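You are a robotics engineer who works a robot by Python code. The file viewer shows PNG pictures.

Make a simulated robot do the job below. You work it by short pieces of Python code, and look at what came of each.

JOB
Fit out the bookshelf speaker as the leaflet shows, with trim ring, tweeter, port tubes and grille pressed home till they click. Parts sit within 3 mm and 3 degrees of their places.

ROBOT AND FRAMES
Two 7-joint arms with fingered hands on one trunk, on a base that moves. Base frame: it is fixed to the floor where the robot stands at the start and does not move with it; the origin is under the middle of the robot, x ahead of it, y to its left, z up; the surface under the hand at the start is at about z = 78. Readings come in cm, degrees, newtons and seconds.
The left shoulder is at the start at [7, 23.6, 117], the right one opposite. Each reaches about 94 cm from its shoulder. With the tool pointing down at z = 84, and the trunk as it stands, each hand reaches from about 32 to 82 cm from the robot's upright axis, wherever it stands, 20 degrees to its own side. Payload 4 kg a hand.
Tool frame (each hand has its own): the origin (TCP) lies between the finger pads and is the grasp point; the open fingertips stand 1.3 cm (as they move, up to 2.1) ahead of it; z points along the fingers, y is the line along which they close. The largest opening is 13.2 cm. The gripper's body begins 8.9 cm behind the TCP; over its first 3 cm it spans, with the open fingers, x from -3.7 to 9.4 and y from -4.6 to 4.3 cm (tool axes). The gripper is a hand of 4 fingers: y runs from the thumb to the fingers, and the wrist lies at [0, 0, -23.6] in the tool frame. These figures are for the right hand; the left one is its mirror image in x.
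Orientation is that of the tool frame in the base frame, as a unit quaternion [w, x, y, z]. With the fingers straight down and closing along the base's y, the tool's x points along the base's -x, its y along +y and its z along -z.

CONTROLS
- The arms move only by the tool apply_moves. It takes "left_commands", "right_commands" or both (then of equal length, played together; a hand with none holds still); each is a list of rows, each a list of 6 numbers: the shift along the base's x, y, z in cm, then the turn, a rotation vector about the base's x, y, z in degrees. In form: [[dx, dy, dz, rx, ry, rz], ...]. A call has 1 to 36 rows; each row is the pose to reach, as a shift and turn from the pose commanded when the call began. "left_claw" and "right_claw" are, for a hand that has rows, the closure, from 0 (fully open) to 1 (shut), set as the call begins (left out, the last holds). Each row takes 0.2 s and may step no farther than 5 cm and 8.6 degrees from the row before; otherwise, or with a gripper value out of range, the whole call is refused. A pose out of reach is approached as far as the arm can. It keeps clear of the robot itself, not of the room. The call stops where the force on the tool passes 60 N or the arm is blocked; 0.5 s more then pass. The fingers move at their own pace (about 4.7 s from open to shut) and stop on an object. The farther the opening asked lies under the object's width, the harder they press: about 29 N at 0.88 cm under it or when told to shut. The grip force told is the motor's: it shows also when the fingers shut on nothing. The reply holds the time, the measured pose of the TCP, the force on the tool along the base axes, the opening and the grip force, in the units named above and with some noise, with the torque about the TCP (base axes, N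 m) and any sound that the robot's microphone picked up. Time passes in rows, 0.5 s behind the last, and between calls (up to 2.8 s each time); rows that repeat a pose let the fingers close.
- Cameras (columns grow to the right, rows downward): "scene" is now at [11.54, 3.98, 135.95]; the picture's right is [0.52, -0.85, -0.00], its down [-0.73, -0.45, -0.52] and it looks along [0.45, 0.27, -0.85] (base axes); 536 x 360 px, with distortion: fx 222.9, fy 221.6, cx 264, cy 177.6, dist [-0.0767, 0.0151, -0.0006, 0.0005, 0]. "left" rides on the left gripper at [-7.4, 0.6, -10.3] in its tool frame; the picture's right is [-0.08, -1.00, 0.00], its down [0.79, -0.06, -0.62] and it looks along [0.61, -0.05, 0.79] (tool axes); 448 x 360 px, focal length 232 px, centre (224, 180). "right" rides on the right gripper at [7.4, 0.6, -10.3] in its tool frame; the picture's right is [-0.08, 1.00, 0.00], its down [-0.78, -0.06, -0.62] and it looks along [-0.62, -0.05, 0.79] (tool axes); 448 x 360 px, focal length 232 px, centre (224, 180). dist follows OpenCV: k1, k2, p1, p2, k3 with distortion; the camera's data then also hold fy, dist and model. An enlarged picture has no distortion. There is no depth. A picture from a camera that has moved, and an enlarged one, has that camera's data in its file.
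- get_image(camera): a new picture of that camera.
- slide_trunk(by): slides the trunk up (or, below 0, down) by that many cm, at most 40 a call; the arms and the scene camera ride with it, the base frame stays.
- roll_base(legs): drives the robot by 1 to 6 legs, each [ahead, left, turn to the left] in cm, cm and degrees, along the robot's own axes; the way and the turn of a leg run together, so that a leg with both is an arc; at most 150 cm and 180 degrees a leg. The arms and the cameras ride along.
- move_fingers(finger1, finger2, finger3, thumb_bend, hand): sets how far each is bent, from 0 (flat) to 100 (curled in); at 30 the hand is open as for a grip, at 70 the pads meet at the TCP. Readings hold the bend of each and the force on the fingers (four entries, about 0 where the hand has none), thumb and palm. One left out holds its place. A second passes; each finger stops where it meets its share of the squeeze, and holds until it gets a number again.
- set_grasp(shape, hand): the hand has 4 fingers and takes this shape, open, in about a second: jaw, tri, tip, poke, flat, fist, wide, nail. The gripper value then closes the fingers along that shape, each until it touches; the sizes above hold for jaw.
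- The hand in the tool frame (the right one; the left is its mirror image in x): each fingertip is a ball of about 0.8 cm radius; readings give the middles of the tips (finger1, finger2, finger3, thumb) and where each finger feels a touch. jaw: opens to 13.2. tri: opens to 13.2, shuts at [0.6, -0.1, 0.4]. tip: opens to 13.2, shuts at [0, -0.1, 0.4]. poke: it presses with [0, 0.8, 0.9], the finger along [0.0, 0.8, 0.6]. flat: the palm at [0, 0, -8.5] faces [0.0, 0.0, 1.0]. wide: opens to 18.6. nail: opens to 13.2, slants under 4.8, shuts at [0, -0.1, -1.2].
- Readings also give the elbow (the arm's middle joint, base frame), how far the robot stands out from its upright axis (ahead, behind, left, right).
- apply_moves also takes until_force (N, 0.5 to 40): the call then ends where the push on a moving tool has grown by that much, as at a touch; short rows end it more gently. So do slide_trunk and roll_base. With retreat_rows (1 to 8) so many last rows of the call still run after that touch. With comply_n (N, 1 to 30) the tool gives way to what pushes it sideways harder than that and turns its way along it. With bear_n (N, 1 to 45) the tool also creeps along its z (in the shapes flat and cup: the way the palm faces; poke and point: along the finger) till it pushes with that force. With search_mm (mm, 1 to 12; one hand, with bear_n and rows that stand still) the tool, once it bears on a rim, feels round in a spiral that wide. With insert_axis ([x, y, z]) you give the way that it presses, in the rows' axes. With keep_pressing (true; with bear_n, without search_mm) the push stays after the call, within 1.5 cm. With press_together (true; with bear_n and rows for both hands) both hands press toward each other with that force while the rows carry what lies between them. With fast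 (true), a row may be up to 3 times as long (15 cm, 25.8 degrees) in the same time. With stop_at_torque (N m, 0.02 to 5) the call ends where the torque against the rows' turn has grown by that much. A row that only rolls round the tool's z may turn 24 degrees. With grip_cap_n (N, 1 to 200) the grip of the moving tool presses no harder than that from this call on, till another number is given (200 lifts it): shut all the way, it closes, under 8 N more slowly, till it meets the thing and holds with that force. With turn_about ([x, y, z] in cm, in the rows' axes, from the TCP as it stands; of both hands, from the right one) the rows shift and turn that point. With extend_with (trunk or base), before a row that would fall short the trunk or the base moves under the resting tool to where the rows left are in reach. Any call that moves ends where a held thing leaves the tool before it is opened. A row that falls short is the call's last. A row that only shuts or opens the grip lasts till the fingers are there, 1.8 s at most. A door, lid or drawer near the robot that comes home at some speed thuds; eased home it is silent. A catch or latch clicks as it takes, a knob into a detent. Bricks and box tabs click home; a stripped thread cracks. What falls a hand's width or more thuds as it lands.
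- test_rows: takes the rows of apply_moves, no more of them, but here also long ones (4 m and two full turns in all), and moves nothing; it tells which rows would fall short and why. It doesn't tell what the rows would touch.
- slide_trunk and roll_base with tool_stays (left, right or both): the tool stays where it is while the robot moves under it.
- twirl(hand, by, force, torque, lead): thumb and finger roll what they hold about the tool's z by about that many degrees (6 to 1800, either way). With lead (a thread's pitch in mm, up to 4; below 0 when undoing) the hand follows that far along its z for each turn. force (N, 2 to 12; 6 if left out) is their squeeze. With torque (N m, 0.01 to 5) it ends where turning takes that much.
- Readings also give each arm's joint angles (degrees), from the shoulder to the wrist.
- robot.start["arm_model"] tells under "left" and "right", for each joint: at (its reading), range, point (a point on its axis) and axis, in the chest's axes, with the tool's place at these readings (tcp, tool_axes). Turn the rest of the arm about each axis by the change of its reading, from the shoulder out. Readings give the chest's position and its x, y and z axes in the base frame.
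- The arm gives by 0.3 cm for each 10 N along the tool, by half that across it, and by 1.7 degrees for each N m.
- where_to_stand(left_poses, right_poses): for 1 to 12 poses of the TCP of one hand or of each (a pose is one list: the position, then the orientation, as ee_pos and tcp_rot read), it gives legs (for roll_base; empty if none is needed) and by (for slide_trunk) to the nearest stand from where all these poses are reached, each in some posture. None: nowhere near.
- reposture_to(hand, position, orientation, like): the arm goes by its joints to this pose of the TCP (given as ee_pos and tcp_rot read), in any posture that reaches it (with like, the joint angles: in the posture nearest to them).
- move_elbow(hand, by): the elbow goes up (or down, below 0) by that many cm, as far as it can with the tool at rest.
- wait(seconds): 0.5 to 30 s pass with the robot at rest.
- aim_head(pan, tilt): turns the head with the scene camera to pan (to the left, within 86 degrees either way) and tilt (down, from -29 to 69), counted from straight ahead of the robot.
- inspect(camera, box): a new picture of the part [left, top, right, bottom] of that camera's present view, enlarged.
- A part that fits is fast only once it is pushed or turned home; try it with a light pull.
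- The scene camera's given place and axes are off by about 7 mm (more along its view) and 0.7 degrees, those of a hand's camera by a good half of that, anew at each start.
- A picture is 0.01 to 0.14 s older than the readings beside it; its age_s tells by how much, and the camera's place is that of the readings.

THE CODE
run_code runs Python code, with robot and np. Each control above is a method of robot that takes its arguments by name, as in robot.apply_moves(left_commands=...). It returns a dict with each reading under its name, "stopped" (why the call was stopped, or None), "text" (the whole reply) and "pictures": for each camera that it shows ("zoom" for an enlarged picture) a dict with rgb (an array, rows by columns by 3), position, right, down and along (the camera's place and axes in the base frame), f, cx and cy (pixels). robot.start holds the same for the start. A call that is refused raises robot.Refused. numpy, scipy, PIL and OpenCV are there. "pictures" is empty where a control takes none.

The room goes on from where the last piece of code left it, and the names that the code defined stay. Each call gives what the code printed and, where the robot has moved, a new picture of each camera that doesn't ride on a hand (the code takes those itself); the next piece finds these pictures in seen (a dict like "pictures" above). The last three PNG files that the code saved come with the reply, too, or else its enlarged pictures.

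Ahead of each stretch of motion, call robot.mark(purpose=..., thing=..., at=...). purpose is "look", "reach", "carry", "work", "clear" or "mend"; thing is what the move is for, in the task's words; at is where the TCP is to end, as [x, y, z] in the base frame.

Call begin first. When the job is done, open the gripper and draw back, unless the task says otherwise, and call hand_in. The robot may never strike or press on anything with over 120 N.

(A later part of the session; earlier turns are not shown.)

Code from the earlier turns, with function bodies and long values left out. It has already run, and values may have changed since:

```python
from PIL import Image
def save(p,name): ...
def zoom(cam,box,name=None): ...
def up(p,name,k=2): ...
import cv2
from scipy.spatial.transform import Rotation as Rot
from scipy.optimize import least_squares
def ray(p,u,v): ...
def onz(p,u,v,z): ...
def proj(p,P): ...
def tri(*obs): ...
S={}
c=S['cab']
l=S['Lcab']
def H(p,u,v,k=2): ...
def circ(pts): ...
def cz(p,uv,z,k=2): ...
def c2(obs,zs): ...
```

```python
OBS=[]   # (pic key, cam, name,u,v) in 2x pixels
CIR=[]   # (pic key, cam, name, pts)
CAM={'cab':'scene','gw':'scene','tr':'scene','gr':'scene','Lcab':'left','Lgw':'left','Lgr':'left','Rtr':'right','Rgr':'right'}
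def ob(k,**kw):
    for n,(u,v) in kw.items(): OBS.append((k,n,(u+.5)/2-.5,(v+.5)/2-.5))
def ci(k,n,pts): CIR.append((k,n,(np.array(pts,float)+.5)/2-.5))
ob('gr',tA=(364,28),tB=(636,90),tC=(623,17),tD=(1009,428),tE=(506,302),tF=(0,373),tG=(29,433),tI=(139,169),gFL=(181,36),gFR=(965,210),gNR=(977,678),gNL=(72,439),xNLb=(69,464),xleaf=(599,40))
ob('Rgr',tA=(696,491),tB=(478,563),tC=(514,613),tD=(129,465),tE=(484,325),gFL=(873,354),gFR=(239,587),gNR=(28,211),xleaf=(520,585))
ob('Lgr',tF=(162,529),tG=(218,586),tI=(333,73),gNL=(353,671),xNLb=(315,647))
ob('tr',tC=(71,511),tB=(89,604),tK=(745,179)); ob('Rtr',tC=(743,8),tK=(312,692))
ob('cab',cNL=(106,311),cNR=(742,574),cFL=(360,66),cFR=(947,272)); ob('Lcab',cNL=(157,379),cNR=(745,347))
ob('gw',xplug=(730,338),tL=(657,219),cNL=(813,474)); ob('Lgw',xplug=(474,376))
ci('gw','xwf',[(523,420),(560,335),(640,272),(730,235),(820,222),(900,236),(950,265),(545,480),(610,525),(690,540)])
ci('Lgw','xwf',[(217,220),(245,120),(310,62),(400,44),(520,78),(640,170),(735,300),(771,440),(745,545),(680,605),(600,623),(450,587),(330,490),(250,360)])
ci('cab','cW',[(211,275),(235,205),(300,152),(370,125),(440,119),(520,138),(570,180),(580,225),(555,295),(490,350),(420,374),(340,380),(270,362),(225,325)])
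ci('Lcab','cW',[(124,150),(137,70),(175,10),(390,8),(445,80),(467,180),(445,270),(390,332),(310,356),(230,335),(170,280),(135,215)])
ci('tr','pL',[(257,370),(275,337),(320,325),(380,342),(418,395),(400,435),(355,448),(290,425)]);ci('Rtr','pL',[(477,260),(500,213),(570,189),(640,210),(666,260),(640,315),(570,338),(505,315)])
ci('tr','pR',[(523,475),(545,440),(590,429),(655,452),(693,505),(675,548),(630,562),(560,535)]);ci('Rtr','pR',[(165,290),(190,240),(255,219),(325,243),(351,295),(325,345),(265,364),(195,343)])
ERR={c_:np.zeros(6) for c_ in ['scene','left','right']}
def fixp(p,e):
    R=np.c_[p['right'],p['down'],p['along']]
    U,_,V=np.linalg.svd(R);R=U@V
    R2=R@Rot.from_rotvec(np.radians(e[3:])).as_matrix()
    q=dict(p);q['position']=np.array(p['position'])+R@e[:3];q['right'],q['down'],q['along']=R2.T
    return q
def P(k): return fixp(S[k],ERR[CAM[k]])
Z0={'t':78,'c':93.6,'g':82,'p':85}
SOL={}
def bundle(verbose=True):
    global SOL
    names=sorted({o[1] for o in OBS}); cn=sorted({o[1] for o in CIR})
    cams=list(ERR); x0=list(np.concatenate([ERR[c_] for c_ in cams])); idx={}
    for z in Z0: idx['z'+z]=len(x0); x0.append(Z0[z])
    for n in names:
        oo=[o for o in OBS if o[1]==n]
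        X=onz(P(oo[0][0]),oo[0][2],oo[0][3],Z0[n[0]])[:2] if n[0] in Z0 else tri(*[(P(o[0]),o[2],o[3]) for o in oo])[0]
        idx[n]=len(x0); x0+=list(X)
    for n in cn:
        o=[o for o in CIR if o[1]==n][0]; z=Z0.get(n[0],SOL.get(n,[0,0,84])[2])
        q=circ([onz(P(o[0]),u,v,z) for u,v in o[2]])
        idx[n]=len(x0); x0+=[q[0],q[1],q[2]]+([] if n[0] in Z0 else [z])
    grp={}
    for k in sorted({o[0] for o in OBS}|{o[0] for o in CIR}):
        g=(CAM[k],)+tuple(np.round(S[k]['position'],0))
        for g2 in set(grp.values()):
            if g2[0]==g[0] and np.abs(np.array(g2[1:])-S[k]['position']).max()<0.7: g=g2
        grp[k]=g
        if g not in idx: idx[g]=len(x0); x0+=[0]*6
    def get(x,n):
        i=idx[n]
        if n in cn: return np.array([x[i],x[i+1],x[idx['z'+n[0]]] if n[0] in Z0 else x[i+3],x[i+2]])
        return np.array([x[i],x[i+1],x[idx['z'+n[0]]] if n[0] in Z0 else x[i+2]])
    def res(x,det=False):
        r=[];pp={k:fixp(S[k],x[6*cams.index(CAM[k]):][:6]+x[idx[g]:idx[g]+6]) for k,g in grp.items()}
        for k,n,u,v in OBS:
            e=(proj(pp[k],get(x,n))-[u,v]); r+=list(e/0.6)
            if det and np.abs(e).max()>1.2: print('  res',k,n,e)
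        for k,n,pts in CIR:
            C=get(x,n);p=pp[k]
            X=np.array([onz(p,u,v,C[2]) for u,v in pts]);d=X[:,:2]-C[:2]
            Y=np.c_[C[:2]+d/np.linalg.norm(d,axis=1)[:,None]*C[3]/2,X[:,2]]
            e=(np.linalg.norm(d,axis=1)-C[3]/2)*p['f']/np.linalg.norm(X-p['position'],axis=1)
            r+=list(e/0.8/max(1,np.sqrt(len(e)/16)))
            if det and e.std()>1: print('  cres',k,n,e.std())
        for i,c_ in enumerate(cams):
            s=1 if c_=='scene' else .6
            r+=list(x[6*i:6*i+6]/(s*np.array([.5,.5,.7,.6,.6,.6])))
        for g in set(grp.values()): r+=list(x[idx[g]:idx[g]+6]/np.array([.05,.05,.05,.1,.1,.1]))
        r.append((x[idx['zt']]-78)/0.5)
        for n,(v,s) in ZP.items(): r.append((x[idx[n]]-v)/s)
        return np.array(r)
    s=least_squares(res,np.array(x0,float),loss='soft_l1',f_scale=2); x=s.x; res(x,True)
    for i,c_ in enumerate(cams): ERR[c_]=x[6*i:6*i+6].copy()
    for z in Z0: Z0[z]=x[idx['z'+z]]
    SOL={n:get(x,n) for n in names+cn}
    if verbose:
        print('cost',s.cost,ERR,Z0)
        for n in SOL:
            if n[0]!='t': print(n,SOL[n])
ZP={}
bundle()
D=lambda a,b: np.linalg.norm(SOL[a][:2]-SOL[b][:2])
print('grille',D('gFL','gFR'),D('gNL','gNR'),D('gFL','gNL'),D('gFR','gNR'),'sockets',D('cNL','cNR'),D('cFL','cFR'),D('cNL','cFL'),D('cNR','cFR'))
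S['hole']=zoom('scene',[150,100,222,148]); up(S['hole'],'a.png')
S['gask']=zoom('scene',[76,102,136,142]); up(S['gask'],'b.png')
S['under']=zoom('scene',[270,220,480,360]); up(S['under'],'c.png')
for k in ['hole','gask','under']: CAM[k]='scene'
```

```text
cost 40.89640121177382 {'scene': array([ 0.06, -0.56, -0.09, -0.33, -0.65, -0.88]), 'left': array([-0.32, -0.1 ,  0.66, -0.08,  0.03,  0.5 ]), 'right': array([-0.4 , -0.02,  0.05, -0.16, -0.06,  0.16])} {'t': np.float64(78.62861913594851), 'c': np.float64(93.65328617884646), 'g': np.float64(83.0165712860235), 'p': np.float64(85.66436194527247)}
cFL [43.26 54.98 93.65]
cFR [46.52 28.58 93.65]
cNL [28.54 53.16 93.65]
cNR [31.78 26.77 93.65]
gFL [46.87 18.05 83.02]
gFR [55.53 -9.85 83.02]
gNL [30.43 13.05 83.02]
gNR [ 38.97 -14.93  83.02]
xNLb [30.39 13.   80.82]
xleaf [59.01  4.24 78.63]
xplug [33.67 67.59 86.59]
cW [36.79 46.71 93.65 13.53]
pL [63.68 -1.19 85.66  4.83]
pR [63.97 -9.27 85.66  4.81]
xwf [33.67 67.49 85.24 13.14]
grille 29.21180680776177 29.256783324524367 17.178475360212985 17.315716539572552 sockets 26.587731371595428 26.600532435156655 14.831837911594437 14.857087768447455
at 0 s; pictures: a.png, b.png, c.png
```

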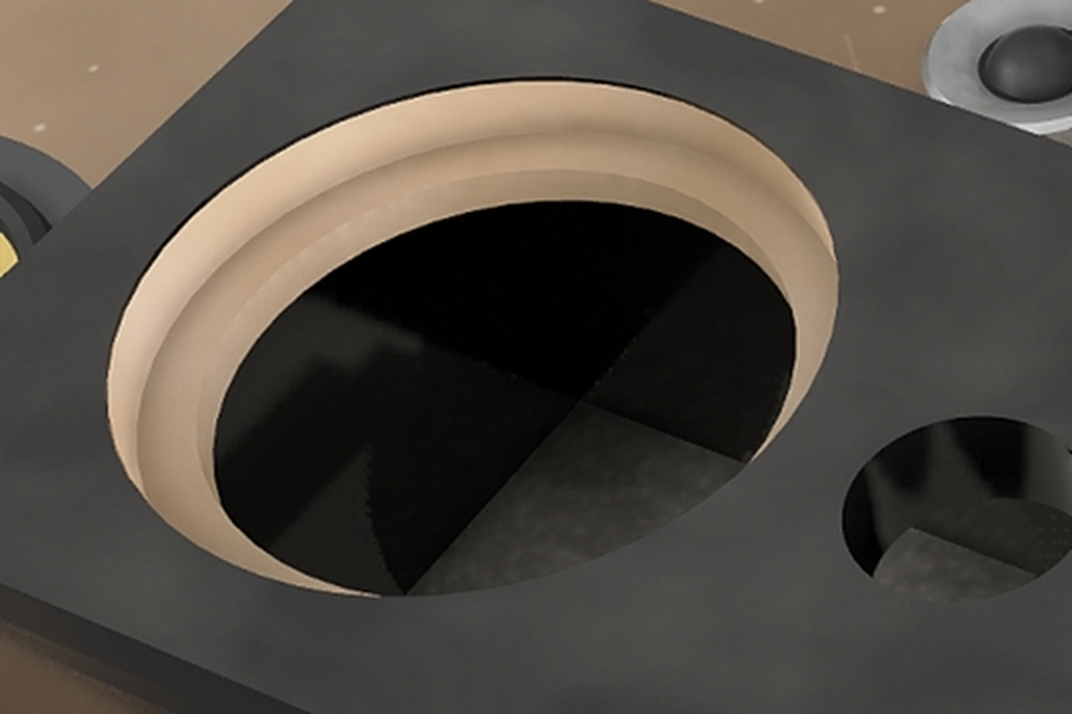

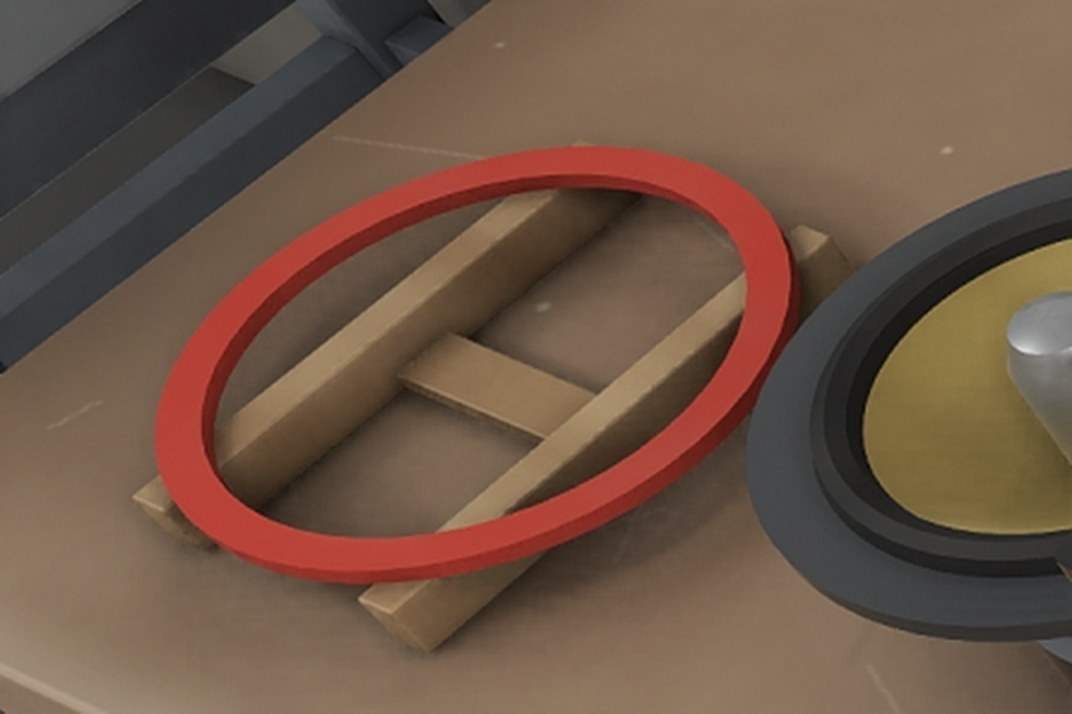

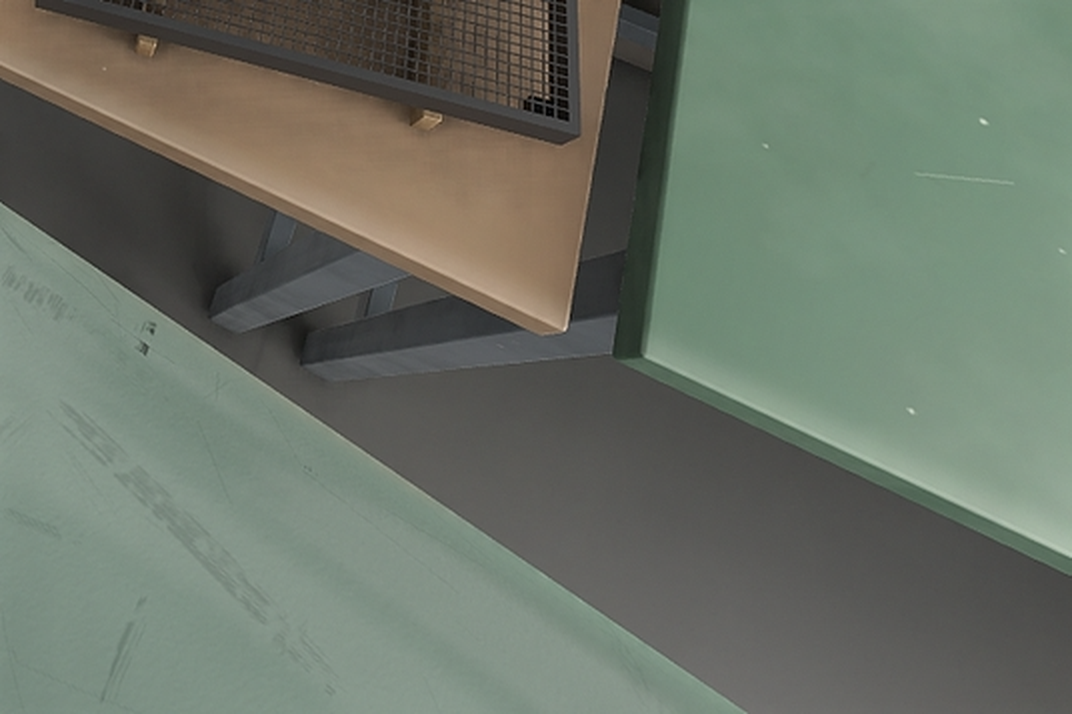

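```python
from scipy.ndimage import map_coordinates, gaussian_filter
def cpts(C,a): return np.c_[C[0]+C[3]/2*np.cos(a),C[1]+C[3]/2*np.sin(a),np.full(len(a),C[2])]
def overlay(p,name,circles=(),pts=(),lines=(),k=2):
    im=cv2.resize(np.asarray(p['rgb']).astype(np.uint8),None,fx=k,fy=k,interpolation=cv2.INTER_CUBIC)
    cols=[(0,255,0),(0,255,255),(255,255,0),(255,0,255),(80,160,255),(255,255,255)]
    f=lambda X:((proj(p,X)+.5)*k-.5)
    for i,C in enumerate(circles):
        for q in f(cpts(C,np.linspace(0,2*np.pi,72,endpoint=False))): cv2.circle(im,tuple(np.round(q*16).astype(int)),18,cols[i%6],-1,cv2.LINE_AA,4)
    for X in pts: cv2.drawMarker(im,tuple(np.round(f(X)).astype(int)),(255,0,255),cv2.MARKER_CROSS,10,1)
    for a,b in lines: cv2.line(im,tuple(np.round(f(a)).astype(int)),tuple(np.round(f(b)).astype(int)),(0,255,0),1,cv2.LINE_AA)
    Image.fromarray(im).save(name)
def edges(p,C,a0=0,a1=360,w=3,n=60,chan=None,sign=0):
    im=np.asarray(p['rgb']).astype(float); g=im.mean(2) if chan is None else im@np.array(chan,float)
    g=gaussian_filter(g,0.7);a=np.radians(np.linspace(a0,a1,n,endpoint=False))
    q=proj(p,cpts(C,a));t=proj(p,cpts(C,a+.01))-q;nn=np.c_[t[:,1],-t[:,0]];nn/=np.linalg.norm(nn,axis=1)[:,None]
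    nn*=np.sign(((q-proj(p,C[:3]))*nn).sum(1))[:,None]
    s=np.arange(-w,w+.01,.1);out=[]
    for qi,ni in zip(q,nn):
        if not(w+1<qi[0]<g.shape[1]-w-2 and w+1<qi[1]<g.shape[0]-w-2): continue
        L=qi+s[:,None]*ni; v=map_coordinates(g,[L[:,1],L[:,0]],order=3); d=np.gradient(v)*10
        d=np.abs(d) if sign==0 else d*sign
        j=d.argmax()
        if 0<j<len(s)-1 and d[j]>1.5: out.append(L[j])
    return np.array(out)
def fitc(p,pts,z,d=None):
    X=np.array([onz(p,u,v,z) for u,v in pts])[:,:2];c0=circ(X)
    f=lambda x:np.linalg.norm(X-x[:2],axis=1)-(x[2] if d is None else d)/2
    s=least_squares(f,c0[:3],loss='cauchy',f_scale=0.03);ok=np.abs(f(s.x))<0.08
    return np.array([s.x[0],s.x[1],z,s.x[2] if d is None else d]),np.array(pts)[ok]
g=P('gask')
go=[(156,425),(180,355),(250,275),(350,208),(470,160),(590,146),(700,165),(770,220),(791,290),(765,360),(700,430),(600,497),(480,550),(360,570),(250,555),(180,500)]
gi=[(201,430),(230,340),(310,260),(420,200),(540,175),(640,181),(720,222),(747,290),(720,365),(640,440),(540,497),(440,530),(340,536),(250,505)]
lg=P('Lgw')
lo=[(5,237),(80,283),(160,363),(225,470),(252,560),(235,630),(190,668),(130,681),(60,672)]
for z in [80.5,81,81.5,82]: print(z,cz(g,go,z),cz(g,gi,z),cz(lg,lo,z))
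h=P('hole')
for z in [92.6,92.4,92.2,92,91.8]:
    print(z,'ledge outer',cz(h,[(137,430),(160,335),(230,248),(330,182),(450,141),(560,130),(680,148),(770,197)],z),'inner',cz(h,[(196,440),(220,350),(290,265),(400,200),(500,174),(600,170),(700,192),(770,250)],z))
print('top',cz(h,[(106,400),(130,305),(200,210),(300,138),(420,92),(550,76),(680,94),(780,150),(838,270),(810,385),(720,490),(600,560),(480,592),(380,597),(250,575),(150,508)],93.65))
u=P('under'); print('table near edge',onz(*H(u,0,68),78.5),onz(*H(u,566,330),78.5),onz(*H(P('gw'),0,565),78.5),onz(*H(P('gw'),0,385),78.5),'leg',onz(*H(u,238,333),0))
print('base corner',onz(*H(P('Lcab'),478,440),20),onz(*H(P('Lcab'),478,440),30),onz(*H(P('Lcab'),555,542),25),onz(*H(P('Lcab'),868,355),25))
print(onz(*H(P('tr'),745,179),78.5))
print('trim',cz(P('tr'),[(323,200),(350,145),(440,119),(550,143),(635,205),(666,280),(635,345),(540,367),(430,340),(350,275)],82.5),cz(P('Rtr'),[(264,505),(300,410),(400,345),(500,331),(620,355),(700,420),(729,505),(680,610),(510,671),(350,635)],82))
S['tw']=zoom('scene',[200,84,245,114]);CAM['tw']='scene'; up(S['tw'],'a.png')
S['lf']=zoom('scene',[200,15,425,175]);CAM['lf']='scene'; up(S['lf'],'b.png')
up(zoom('scene',[243,76,285,104]),'c.png')
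```

```text
80.5 [28.99 85.67 13.08  0.07] [29.   85.69 11.27  0.06] [29.07 85.67 13.23  0.06]
81 [28.84 84.94 12.97  0.07] [28.84 84.96 11.17  0.06] [29.21 85.24 13.09  0.06]
81.5 [28.69 84.21 12.85  0.07] [28.69 84.23 11.07  0.05] [29.35 84.81 12.96  0.06]
82 [28.54 83.48 12.73  0.07] [28.54 83.5  10.97  0.05] [29.5  84.38 12.82  0.06]
92.6 ledge outer [36.71 46.68 13.1   0.01] inner [36.66 46.2  11.44  0.05]
92.4 ledge outer [36.82 46.88 13.16  0.01] inner [36.77 46.39 11.49  0.05]
92.2 ledge outer [36.93 47.07 13.22  0.01] inner [36.88 46.58 11.54  0.05]
92 ledge outer [37.05 47.27 13.28  0.01] inner [36.99 46.77 11.6   0.05]
91.8 ledge outer [37.16 47.46 13.34  0.01] inner [37.11 46.97 11.65  0.05]
top [36.83 46.66 13.53  0.06]
table near edge [26.81 13.13 78.5 ] [ 30.97 -18.66  78.5 ] [17.76 89.5  78.5 ] [22.46 96.96 78.5 ] leg [ 35.11 -16.31   0.  ]
base corner [-7.8  26.58 20.  ] [-3.14 28.14 30.  ] [-21.56  13.19  25.  ] [ 10.   -22.47  25.  ]
[ 88.87 -11.73  78.5 ]
trim [76.05 -3.99 11.3   0.06] [76.35 -4.02 14.81  0.12]
at 0 s; pictures: a.png, b.png, c.png
```

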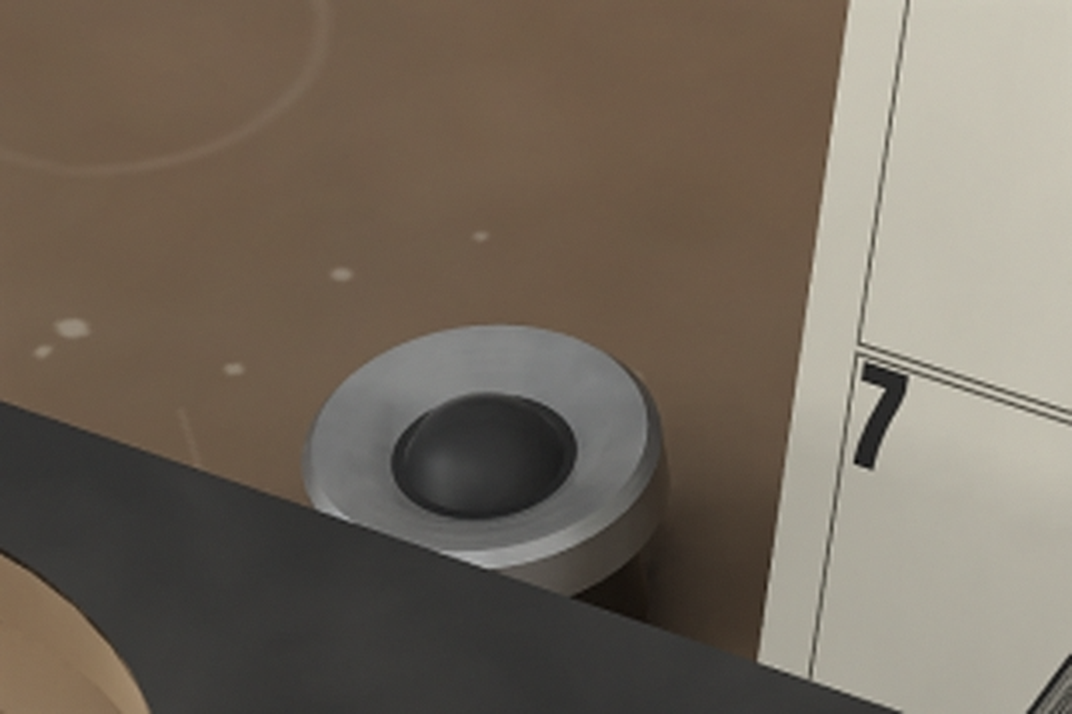

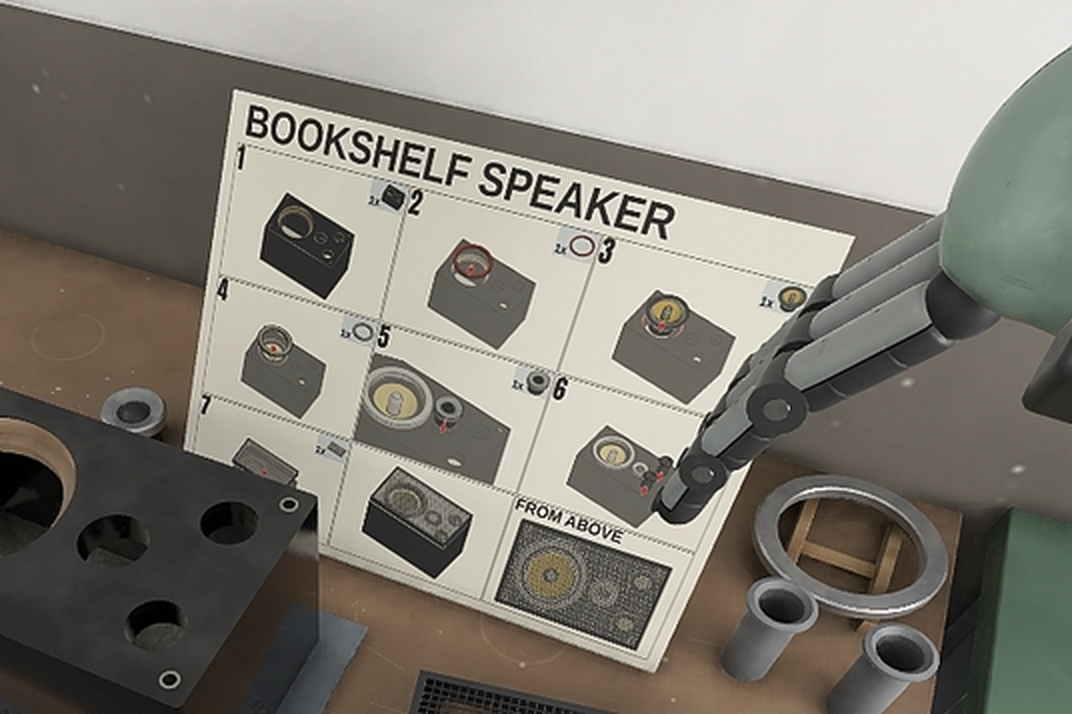

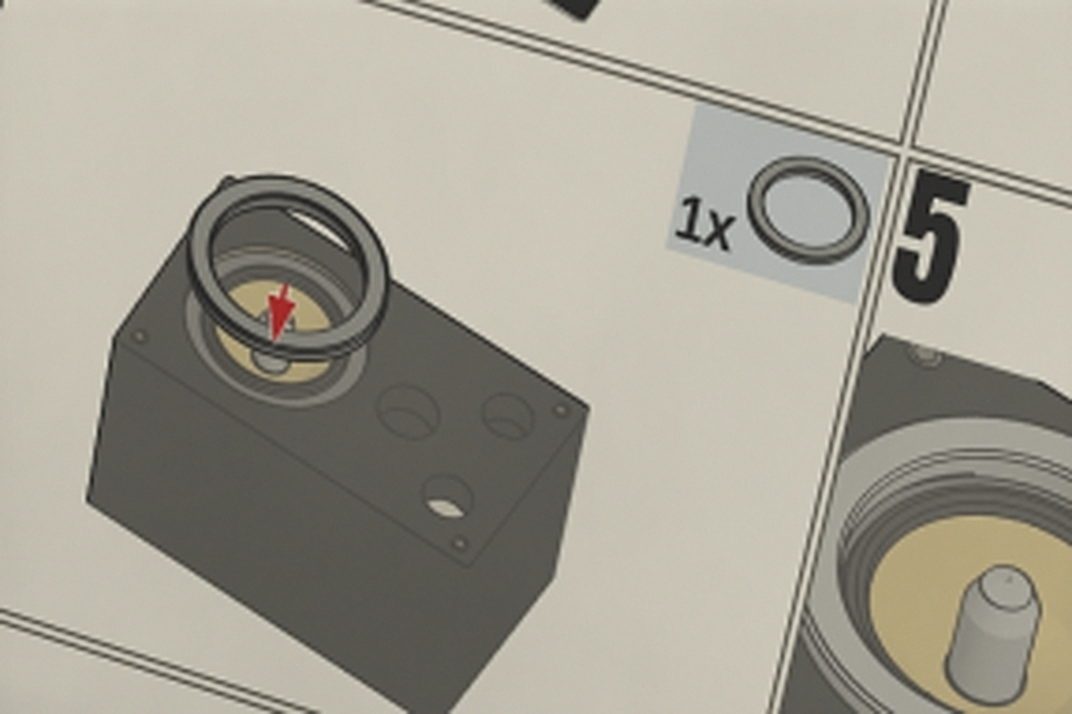

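```python
def ortho(p,z,c,half,s=None,grid=1):
    s=s or 350/half
    n=int(2*half*s);ii,jj=np.meshgrid(np.arange(n),np.arange(n),indexing='ij')
    X=np.stack([c[0]+half-ii/s,c[1]+half-jj/s,np.full(ii.shape,float(z))],-1)
    q=proj(p,X).astype(np.float32)
    im=cv2.remap(np.asarray(p['rgb']).astype(np.uint8),q[...,0],q[...,1],cv2.INTER_CUBIC)
    if grid:
        for x in np.arange(np.ceil((c[0]-half)/grid)*grid,c[0]+half,grid):
            i=int(round((c[0]+half-x)*s)); cv2.putText(im,'%g'%x,(2,i+4),0,.4,(0,255,255),1)
            for y in np.arange(np.ceil((c[1]-half)/grid)*grid,c[1]+half,grid):
                j=int(round((c[1]+half-y)*s)); cv2.circle(im,(j,i),1,(0,255,255),-1); cv2.putText(im,'%g'%y,(j-8,10),0,.4,(0,255,255),1)
    return im
Image.fromarray(np.hstack([ortho(P('gask'),80.5,(29,85),9),ortho(P('Lgw'),80.5,(29,85),9)])).save('a.png')
Image.fromarray(np.hstack([ortho(P('tr'),80.5,(74,-4),12),ortho(P('Rtr'),80.5,(74,-4),12)])).save('b.png')
S['R0']=h0right;CAM['R0']='right'
print('leaflet top right',tri(H(P('lf'),853,236),H(P('R0'),569,596)))
for z in [81,82,83]: print('tweeter',z,cz(P('tw'),[(312,460),(350,380),(420,337),(500,324),(590,347),(648,430),(600,505),(480,549),(380,530)],z))
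for z in [104,106,108,110]: print('leaf',onz(*H(P('lf'),233,89),z),onz(*H(P('lf'),853,236),z))
print(onz(*H(P('lf'),320,553),78.6),onz(*H(P('lf'),652,673),78.6))
def Rdown(yaw,tilt=(0,0,0)): return Rot.from_rotvec(np.radians(tilt))*Rot.from_euler('z',yaw,degrees=True)*Rot.from_quat([0,1,0,0])
def wq(R): q=R.as_quat(); return [float(q[3]),float(q[0]),float(q[1]),float(q[2])]
def qR(q): return Rot.from_quat([q[1],q[2],q[3],q[0]])
def pose(p,yaw,tilt=(0,0,0)): return [float(v) for v in p]+wq(Rdown(yaw,tilt))
print(robot.where_to_stand(left_poses=[pose([29,85,81],10),pose([33.7,67.5,86],10),pose([36.8,46.7,93],10),pose([36.8,46.7,104],10),pose([60,53,82],10)])['text'])
print(robot.where_to_stand(left_poses=[pose([29,85,81],10),pose([33.7,67.5,86],10),pose([36.8,46.7,93],10),pose([36.8,46.7,104],10),pose([60,53,82],10)],
  right_poses=[pose([76,-4,82],90),pose([37,46.7,95],90),pose([64,-9,85],90),pose([34.5,29.7,103],90)])['text'])
```

```text
leaflet top right (array([ 75.43,   6.15, 103.9 ]), [0.06, 0.06])
tweeter 81 [59.16 53.95  5.37  0.03]
tweeter 82 [58.31 53.05  5.27  0.03]
tweeter 83 [57.45 52.15  5.18  0.03]
leaf [ 69.66  48.26 104.  ] [ 75.1    6.16 104.  ]
leaf [ 66.09  45.53 106.  ] [ 71.19   6.04 106.  ]
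leaf [ 62.52  42.8  108.  ] [ 67.28   5.92 108.  ]
leaf [ 58.95  40.07 110.  ] [ 63.37   5.79 110.  ]
[55.62 32.   78.6 ] [59.02  4.28 78.6 ]
legs: [[0.0, 15.0, 0.0]]
by: 0.0
legs: [[7.5, 22.5, 0.0], [0.0, 0.0, 15.0]]
by: 0.0
at 0 s; pictures: scene, a.png, b.png
```

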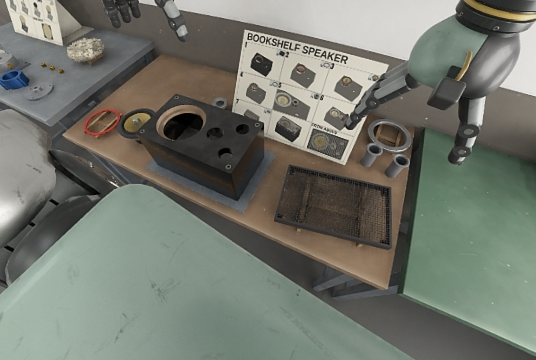

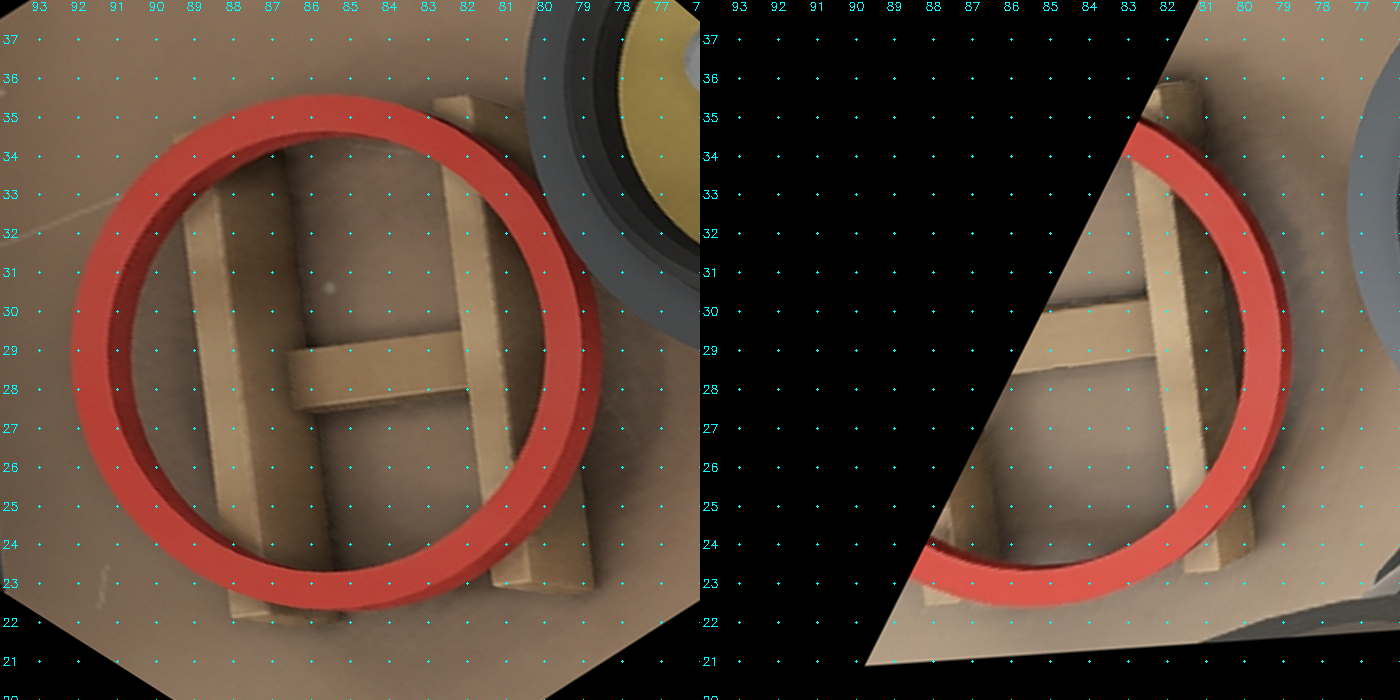

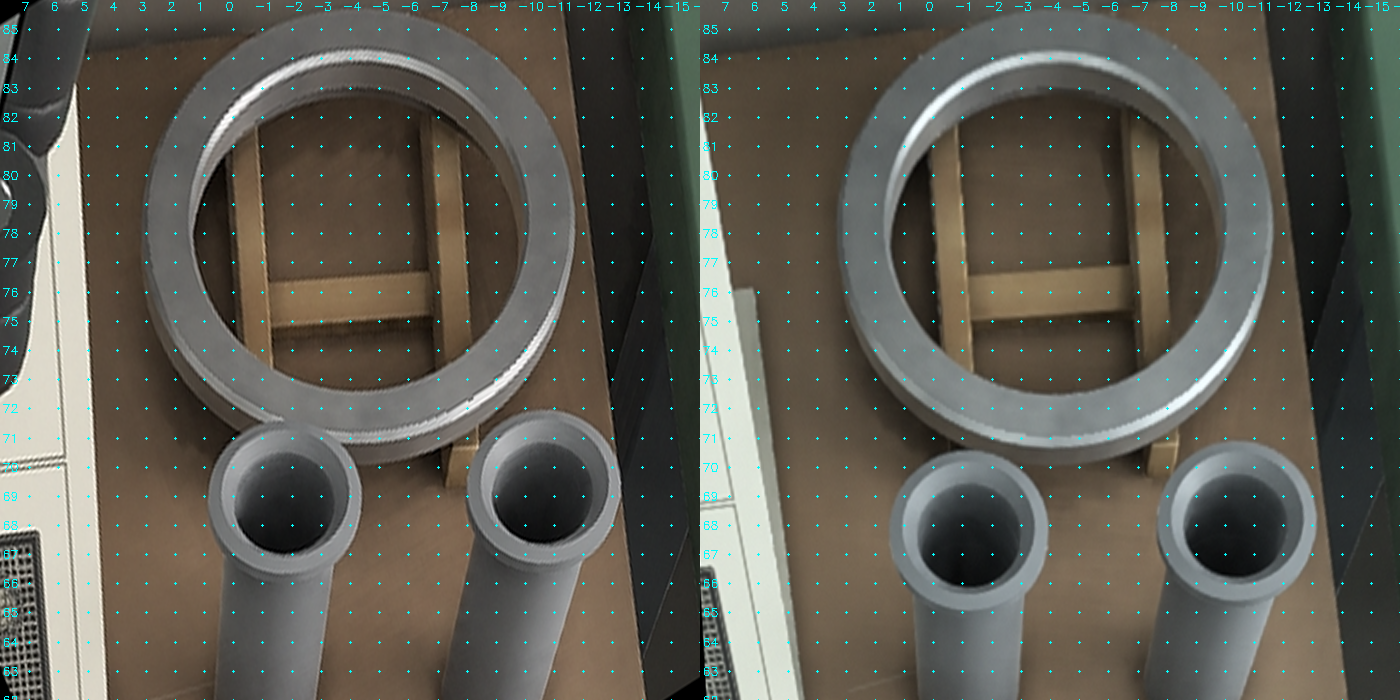

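```python
AM=robot.start['arm_model']
def fk(hand,q):
    m=AM[hand];R=np.eye(3);t=np.zeros(3);pts=[]
    for i in range(7):
        p=np.array(m['point'][i]);a=np.array(m['axis'][i]);a=a/np.linalg.norm(a)
        pts.append(R@p+t)
        Ri=Rot.from_rotvec(a*np.radians(q[i]-m['at'][i])).as_matrix()
        t=R@(p-Ri@p)+t;R=R@Ri
    return R@np.array(m['tcp'])+t,R@np.array(m['tool_axes']).T,np.array(pts)
def ik(hand,p,R,stand,q0,w=0.02):
    B=Rot.from_euler('z',stand[2],degrees=True).as_matrix();o=np.array([stand[0]+.3,stand[1],117+(stand[3] if len(stand)>3 else 0)])
    pc=B.T@(np.array(p)-o);Rc=B.T@R.as_matrix();rg=np.array(AM[hand]['range']);mid=rg.mean(1);hw=(rg[:,1]-rg[:,0])/2
    def f(q):
        t,Rt,_=fk(hand,q);return np.r_[t-pc,30*Rot.from_matrix(Rt@Rc.T).as_rotvec(),0.3*((q-mid)/hw)**3]
    s=least_squares(f,np.clip(q0,rg[:,0]+.1,rg[:,1]-.1),bounds=(rg[:,0],rg[:,1]),max_nfev=60)
    return s.x,np.linalg.norm(s.fun[:6]),B@fk(hand,s.x)[2][3]+o
for st in [(2,24,7),(4,22,3)]:
    print(st)
    q=np.array(AM['left']['at'])
    for n,p,y in [('gask',[29,85,82],97),('hole hi',[36.8,46.7,104],97),('hole',[36.8,46.7,94],97),('hole',[36.8,46.7,94],50),('woof',[33.7,67.5,86],97),('tw',[58,53,82],97),('twh',[38.2,35.9,96],97)]:
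        q,e,el=ik('left',p,Rdown(y),st,q);print(' L',n,y,q.round(0),round(e,2),el.round(0))
    q=np.array(AM['right']['at'])
    for n,p,y in [('trim',[76,-4,82],-40),('trim',[76,-4,82],0),('hole',[36.8,46.7,96],0),('port',[64,-9,85],-83),('ph',[34.5,29.7,103],-40),('gr',[43,1.5,81],-73),('grh',[37.5,40.9,96],-83)]:
        q,e,el=ik('right',p,Rdown(y),st,q);print(' R',n,y,q.round(0),round(e,2),el.round(0))
```

```text
(2, 24, 7)
 L gask 97 [ -5. 115. -29. 109. -50.  13. -72.] 0.0 [  6.  80. 130.]
 L hole hi 97 [-27. 141.  54. 134. -63.  39.  -1.] 0.01 [ 18.  69. 142.]
 L hole 97 [-42. 142.  52. 138. -60.  20.   2.] 0.01 [ 24.  70. 137.]
 L hole 50 [-42. 142.  52. 138. -60.  20. -45.] 0.01 [ 24.  70. 137.]
 L woof 97 [-23. 121.   5. 130. -56.   9. -39.] 0.0 [ 12.  79. 132.]
 L tw 97 [-66. 147.  46.  95. -54.  16. -29.] 3.17 [ 32.  68. 128.]
 L twh 97 [-66. 147.  85. 132. -79.  20.  11.] 2.55 [ 32.  68. 129.]
 R trim -40 [  96.   18. -137.   33.  -66.   40.   68.] 0.01 [ 46.  -3. 118.]
 R trim 0 [  96.   18. -137.   33.  -66.   40.   28.] 0.01 [ 46.  -3. 118.]
 R hole 0 [ 126.  -18. -105.   90.  -61.   34.  120.] 0.01 [ 36.  18. 135.]
 R port -83 [ 109.   49. -124.   82.  -72.   15.  122.] 0.0 [ 39. -20. 124.]
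 R ph -40 [135.  11. -98. 124. -64.  36. 165.] 0.0 [ 37.   1. 141.]
 R gr -73 [ 107.   58. -121.  132.  -72.   -4.  150.] 0.01 [ 35. -24. 121.]
 R grh -83 [ 114.  -14. -100.   77.  -84.   33.  172.] 7.56 [ 40.  17. 130.]
(4, 22, 3)
 L gask 97 [ 11. 117. -50. 109. -48.  14. -77.] 0.0 [  7.  78. 131.]
 L hole hi 97 [-16. 135.  45. 141. -63.  40.  -1.] 0.01 [ 18.  69. 141.]
 L hole 97 [-46. 128.  58. 144. -72.  19.   1.] 0.32 [ 26.  72. 132.]
 L hole 50 [-46. 128.  58. 144. -72.  19. -46.] 0.33 [ 26.  72. 132.]
 L woof 97 [ -2. 118. -19. 133. -56.   8. -45.] 0.0 [ 12.  77. 133.]
 L tw 97 [-64. 145.  39.  96. -53.  18. -28.] 0.01 [ 36.  65. 128.]
 L twh 97 [-52. 147.  71. 139. -68.  23.  19.] 0.02 [ 34.  63. 135.]
 R trim -40 [  96.   14. -133.   37.  -68.   36.   71.] 0.01 [ 47.  -6. 119.]
 R trim 0 [  96.   14. -133.   37.  -67.   36.   31.] 0.01 [ 47.  -6. 119.]
 R hole 0 [119. -23. -96.  85. -73.  28. 114.] 0.99 [ 38.  17. 132.]
 R port -83 [ 109.   43. -124.   85.  -71.   15.  126.] 0.0 [ 40. -22. 124.]
 R ph -40 [134.   4. -95. 120. -63.  37. 166.] 0.0 [ 37.   1. 141.]
 R gr -73 [ 106.   49. -121.  132.  -69.   -4.  156.] 0.01 [ 38. -24. 123.]
 R grh -83 [115. -23. -98.  72. -84.  34. 172.] 7.06 [ 39.  17. 130.]
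at 0 s; pictures: none, as the robot has not moved
```

```python
rng=np.random.default_rng(0)
def fam(hand,p,R,st,n=10):
    rg=np.array(AM[hand]['range']);out=[]
    for i in range(n):
        q,e,el=ik(hand,p,R,st,rng.uniform(rg[:,0],rg[:,1]))
        if e<.1 and not any(np.abs(q-o[0]).max()<25 for o in out): out.append((q,el))
    return out
for st in [(0,22,7,0),(0,22,7,12)]:
    print(st)
    for h_,n,p,y in [('left','gask',[29,85,82],97),('left','hole',[36.8,46.7,96],97),('left','tw',[58,53,82],97),('left','twh',[38.2,35.9,98],97),('right','trim',[76,-4,82],97),('right','hole',[36.8,46.7,96],97),('right','ph',[34.5,29.7,103],97),('right','gr',[43,1.5,81],107),('right','grh',[37.5,40.9,96],97)]:
        for q,el in fam(h_,p,Rdown(y),st): print('  ',h_,n,q.round(0),el.round(0))
```

```text
(0, 22, 7, 0)
   left gask [112.  14. 117. 102.  54.  15. -26.] [ 34.  61. 128.]
   left gask [-13. 114. -22. 103. -51.  16. -73.] [  6.  79. 129.]
   left hole [-39. 140.  49. 134. -61.  24.  -4.] [ 21.  69. 138.]
   left hole [ 133.   44. -121.  133.  -70.   23.   -5.] [ 22.  70. 135.]
   left tw [112. -22. 141.  82.  51.  26.  31.] [ 37.  39. 127.]
   left tw [ 103.   29. -123.   78.  -67.   17.  -40.] [ 33.  64. 123.]
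   left twh [ 132.   26. -114.  127.  -64.   28.   10.] [ 27.  62. 138.]
   right trim [ 67.   5.  -3.  26.  55. -96. 121.] [ 43.   0. 106.]
   right hole [ 127.  -22. -109.   83.  -60.   38.   19.] [ 33.  18. 135.]
   right ph [ 137.    7. -103.  118.  -60.   38.   25.] [ 34.   1. 142.]
   right gr [ 107.   53. -122.  128.  -70.   -2.  -28.] [ 35. -24. 122.]
   right gr [-56. 138.  35. 129. -52.   2. -25.] [ 36. -20. 130.]
   right grh [ 127.  -12. -108.   95.  -60.   33.   21.] [ 36.  13. 136.]
(0, 22, 7, 12)
   left gask [-47. 108.  -1.  94. -40.   9. -74.] [ 10.  80. 134.]
   left gask [ 91.  16. 122.  91.  58.   1. -16.] [ 35.  62. 128.]
   left gask [ 46.  86. -73.  90. -63.  -2. -87.] [  4.  81. 126.]
   left gask [   5.   16.   40.   95.   25. -111.  115.] [ 8. 58. 97.]
   left hole [-57. 143.  44. 131. -55.   5.  -5.] [ 27.  68. 143.]
   left tw [  85.   27. -114.   67.  -65.    6.  -48.] [ 34.  63. 125.]
   left tw [  32.    5.  -17.   70.   52. -107.  141.] [ 25.  51. 101.]
   left tw [  32.   -5.   17.   71.  -51. -107. -143.] [ 25.  47. 101.]
   left twh [ 115.   23. -118.  126.  -63.    9.    9.] [ 33.  61. 142.]
   right trim [ 61.   6.   8.  19.  21. -79. 150.] [ 42.  -1. 115.]
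   right trim [  62.   12.    1.   17.  -24.  -78. -168.] [ 42.  -4. 116.]
   right hole [ 104.  -23. -108.   78.  -70.   17.   12.] [ 38.  19. 136.]
   right ph [ 122.    3. -109.  121.  -59.   19.   27.] [ 40.   4. 147.]
   right gr [  -4.   18.  -17.  118.   42. -114.  150.] [ 12. -10.  96.]
   right grh [ 108.  -14. -112.   93.  -63.   17.   18.] [ 40.  14. 138.]
at 0 s; pictures: none, as the robot has not moved
```

```python
def ikj(hand,p,R,stand,q0,j,val):
    B=Rot.from_euler('z',stand[2],degrees=True).as_matrix();o=np.array([stand[0]+.3,stand[1],117+(stand[3] if len(stand)>3 else 0)])
    pc=B.T@(np.array(p)-o);Rc=B.T@R.as_matrix();rg=np.array(AM[hand]['range'])
    def f(q):
        t,Rt,_=fk(hand,q);return np.r_[t-pc,30*Rot.from_matrix(Rt@Rc.T).as_rotvec(),0.1*(q[j]-val)]
    s=least_squares(f,np.clip(q0,rg[:,0]+.1,rg[:,1]-.1),bounds=(rg[:,0],rg[:,1]),max_nfev=80)
    return s.x,np.linalg.norm(s.fun[:6]),B@fk(hand,s.x)[2][3]+o
st=(2,23,7,0)
q=np.array([46,86,-73,90,-63,-2,-87.])
for v in [40,60,80,100,110,120]:
    q,e,el=ikj('left',[29,85,100],Rdown(97),st,q,0,v);print(q.round(0),round(e,2),el.round(0))
    if v==100: qg=q.copy()
q0=np.array(AM['left']['at']);B=Rot.from_euler('z',7,degrees=True).as_matrix()
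for s in np.linspace(0,1,9):
    t,R,pts=fk('left',q0+(qg-q0)*s);print((B@t+[2,23,117]).round(0),(B@R[:,2]).round(2),(B@pts[3]+[2,23,117]).round(0))
q=qg
for z in [90,82]:
  for v in [60,80,100]:
    q,e,el=ikj('left',[29,85,z],Rdown(97),st,q,0,v);print(z,q.round(0),round(e,2),el.round(0))
up(zoom('scene',[0,60,240,300]),'a.png')
```

```text
[ 23. 116. -22. 107. -84.  23. -82.] 1.06 [ -1.  78. 131.]
[ 28. 115. -26. 108. -84.  22. -82.] 2.0 [ -2.  78. 130.]
[ 35. 115. -31. 110. -84.  21. -82.] 2.95 [ -3.  78. 129.]
[ 41. 114. -36. 112. -84.  19. -82.] 3.93 [ -4.  78. 128.]
[ 44. 114. -38. 112. -84.  18. -82.] 4.42 [ -5.  78. 128.]
[ 48. 114. -41. 113. -84.  17. -82.] 4.91 [ -5.  79. 127.]
[ 32.  70. 120.] [ 0.  0. -1.] [  2.  66. 146.]
[ 31.  73. 118.] [ 0.04  0.01 -1.  ] [  0.  68. 145.]
[ 30.  76. 116.] [ 0.07  0.01 -1.  ] [ -1.  69. 143.]
[ 28.  79. 114.] [ 0.09  0.01 -1.  ] [ -3.  71. 141.]
[ 28.  81. 111.] [ 0.11  0.01 -0.99] [ -4.  73. 138.]
[ 27.  83. 108.] [ 0.11  0.01 -0.99] [ -5.  75. 136.]
[ 27.  84. 105.] [ 0.12  0.01 -0.99] [ -5.  76. 133.]
[ 27.  84. 102.] [ 0.11  0.01 -0.99] [ -5.  77. 131.]
[27. 85. 99.] [ 0.11  0.01 -0.99] [ -4.  78. 128.]
90 [ 48. 103. -50. 107. -84.   8. -82.] 1.42 [ -1.  81. 122.]
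90 [ 60. 103. -61. 108. -84.   6. -83.] 2.38 [ -2.  81. 121.]
90 [ 71. 103. -71. 109. -84.   4. -83.] 3.3 [ -3.  81. 120.]
82 [ 60.  97. -70. 103. -79.   1. -83.] 0.0 [  1.  82. 119.]
82 [ 80.  96. -88. 102. -82.  -1. -84.] 0.0 [  1.  82. 117.]
82 [  99.   97. -105.  102.  -84.   -2.  -84.] 0.25 [  1.  82. 116.]
at 0 s; pictures: a.png
```

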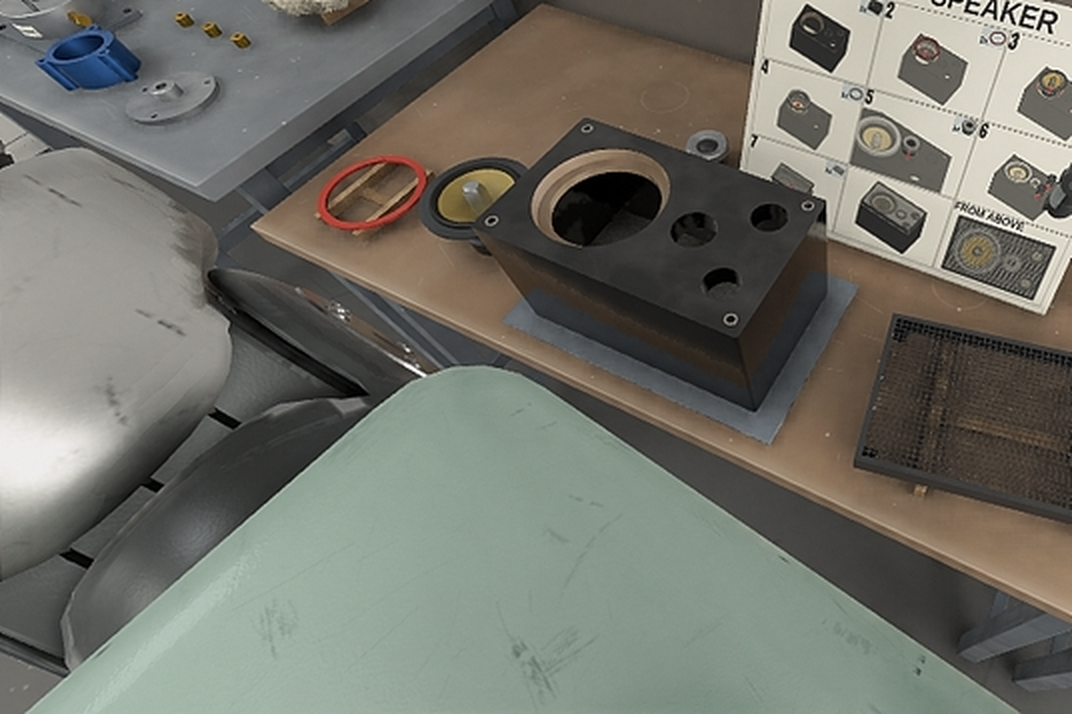

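```python
LAST=robot.start
def show(r,hand=None):
    global LAST; LAST=r
    for ln in r['text'].split('\n'):
        if hand and (ln.startswith('left_') or ln.startswith('right_')) and not ln.startswith(hand): continue
        if ln.startswith(('chest axes','stands out','head pan','trunk travel')): continue
        print(ln)
    return r
def snap(key,cam,box=None,name=None):
    p=robot.get_image(camera=cam)['pictures'][cam] if box is None else zoom(cam,box)
    p=dict(p)
    if cam!='scene': p['tcp']=(np.array(LAST[cam+'_ee_pos']),qR(LAST[cam+'_tcp_rot']))
    S[key]=p;CAM[key]=cam
    if name: up(p,name)
    return P(key)
robot.mark(purpose='reach',thing='gasket ring',at=[33.5,69.3,119.3])
r=show(robot.roll_base(legs=[[3.0,23,6]]))
snap('L1','left',None,'a.png')
snap('L1gw','left',[70,0,300,185],'b.png');
```

```text
time: 2.4
left_ee_pos: [33.27, 69.47, 119.38]
left_tcp_rot: [-0.001, -0.053, 0.999, -0.001]
left_ft_force: [0.0, -0.7, 0.2]
left_wrist_torque: [0.01, -0.02, 0.0]
left_gripper_width: 13.16
left_grip_force: 0.0
left_shape: jaw
left_bend: [30.0, 30.0, 30.0, 30.0]
left_finger forces: [0.1, 0.1, 0.0, 0.0, 0.1, 0.1]
left_fingertips: [[-2.29, 7.32, 0.6], [-0.03, 7.34, 0.54], [2.33, 7.48, 0.45], [-0.02, -7.59, 0.38]]
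left_joint angles: [8.3, 146.7, 6.7, 108.3, -83.0, 58.3, -158.7]
left_elbow: [2.91, 65.94, 146.38]
right_ee_pos: [42.78, 26.28, 112.95]
right_tcp_rot: [-0.001, -0.053, 0.999, 0.0]
right_ft_force: [0.4, 0.5, 0.2]
right_wrist_torque: [0.01, 0.01, 0.01]
right_gripper_width: 13.21
right_grip_force: 0.1
right_shape: jaw
right_bend: [30.0, 30.0, 30.0, 30.0]
right_finger forces: [0.0, 0.1, 0.0, 0.1, 0.1, 0.0]
right_fingertips: [[2.31, 7.37, 0.53], [-0.01, 7.46, 0.49], [-2.28, 7.36, 0.49], [0.03, -7.5, 0.44]]
right_joint angles: [137.5, 14.6, -96.9, 104.4, -83.7, 45.8, 89.5]
right_elbow: [35.33, -2.72, 142.02]
robot x, y, heading: [1.93, 23.27, 6.3]
chest position: [2.03, 23.42, 116.96]
at 2 s; pictures: scene, a.png, b.png
```

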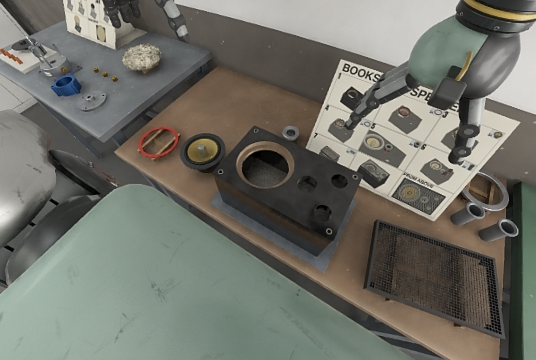

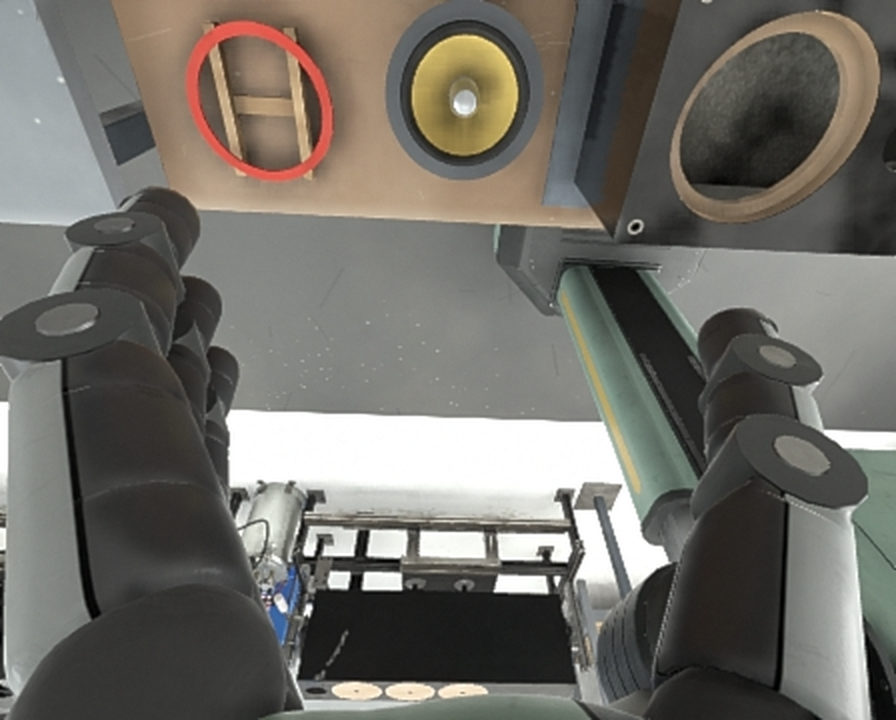

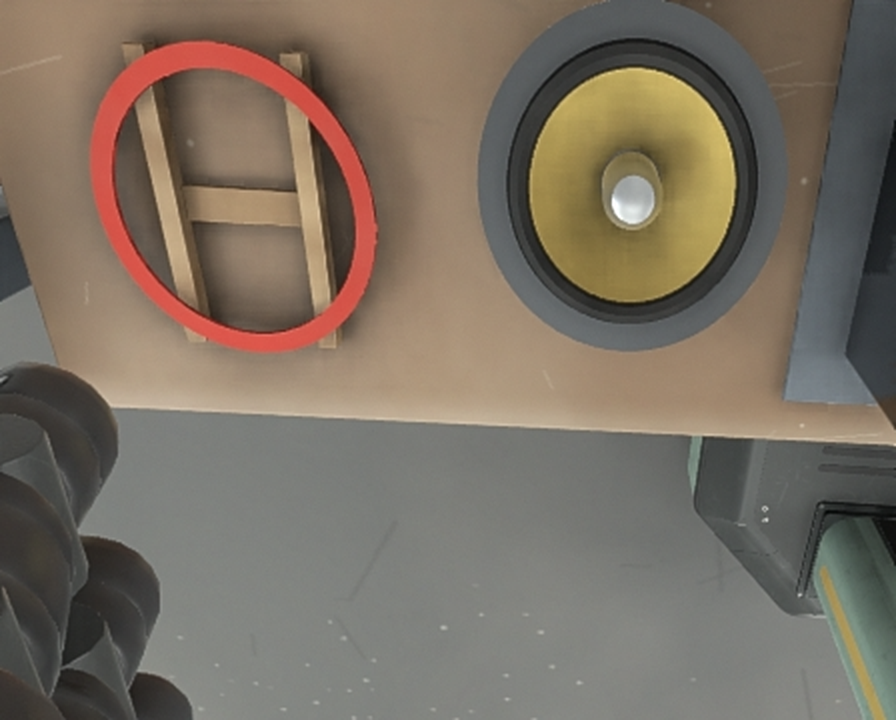

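```python
snap('cab1','scene',[200,122,380,242],'a.png')
snap('gw1','scene',[130,115,232,183],'b.png')
snap('gr1','scene',[335,212,530,342],'c.png')
snap('L1cab','left',[300,0,448,119]);snap('tr1','scene',[425,168,536,244]);snap('hole1','scene',[222,132,312,192]);snap('holes1','scene',[280,168,382,238]);snap('tw1','scene',[262,113,322,153]);snap('R1','right');
```

```text
at 2 s; pictures: a.png, b.png, c.png
```

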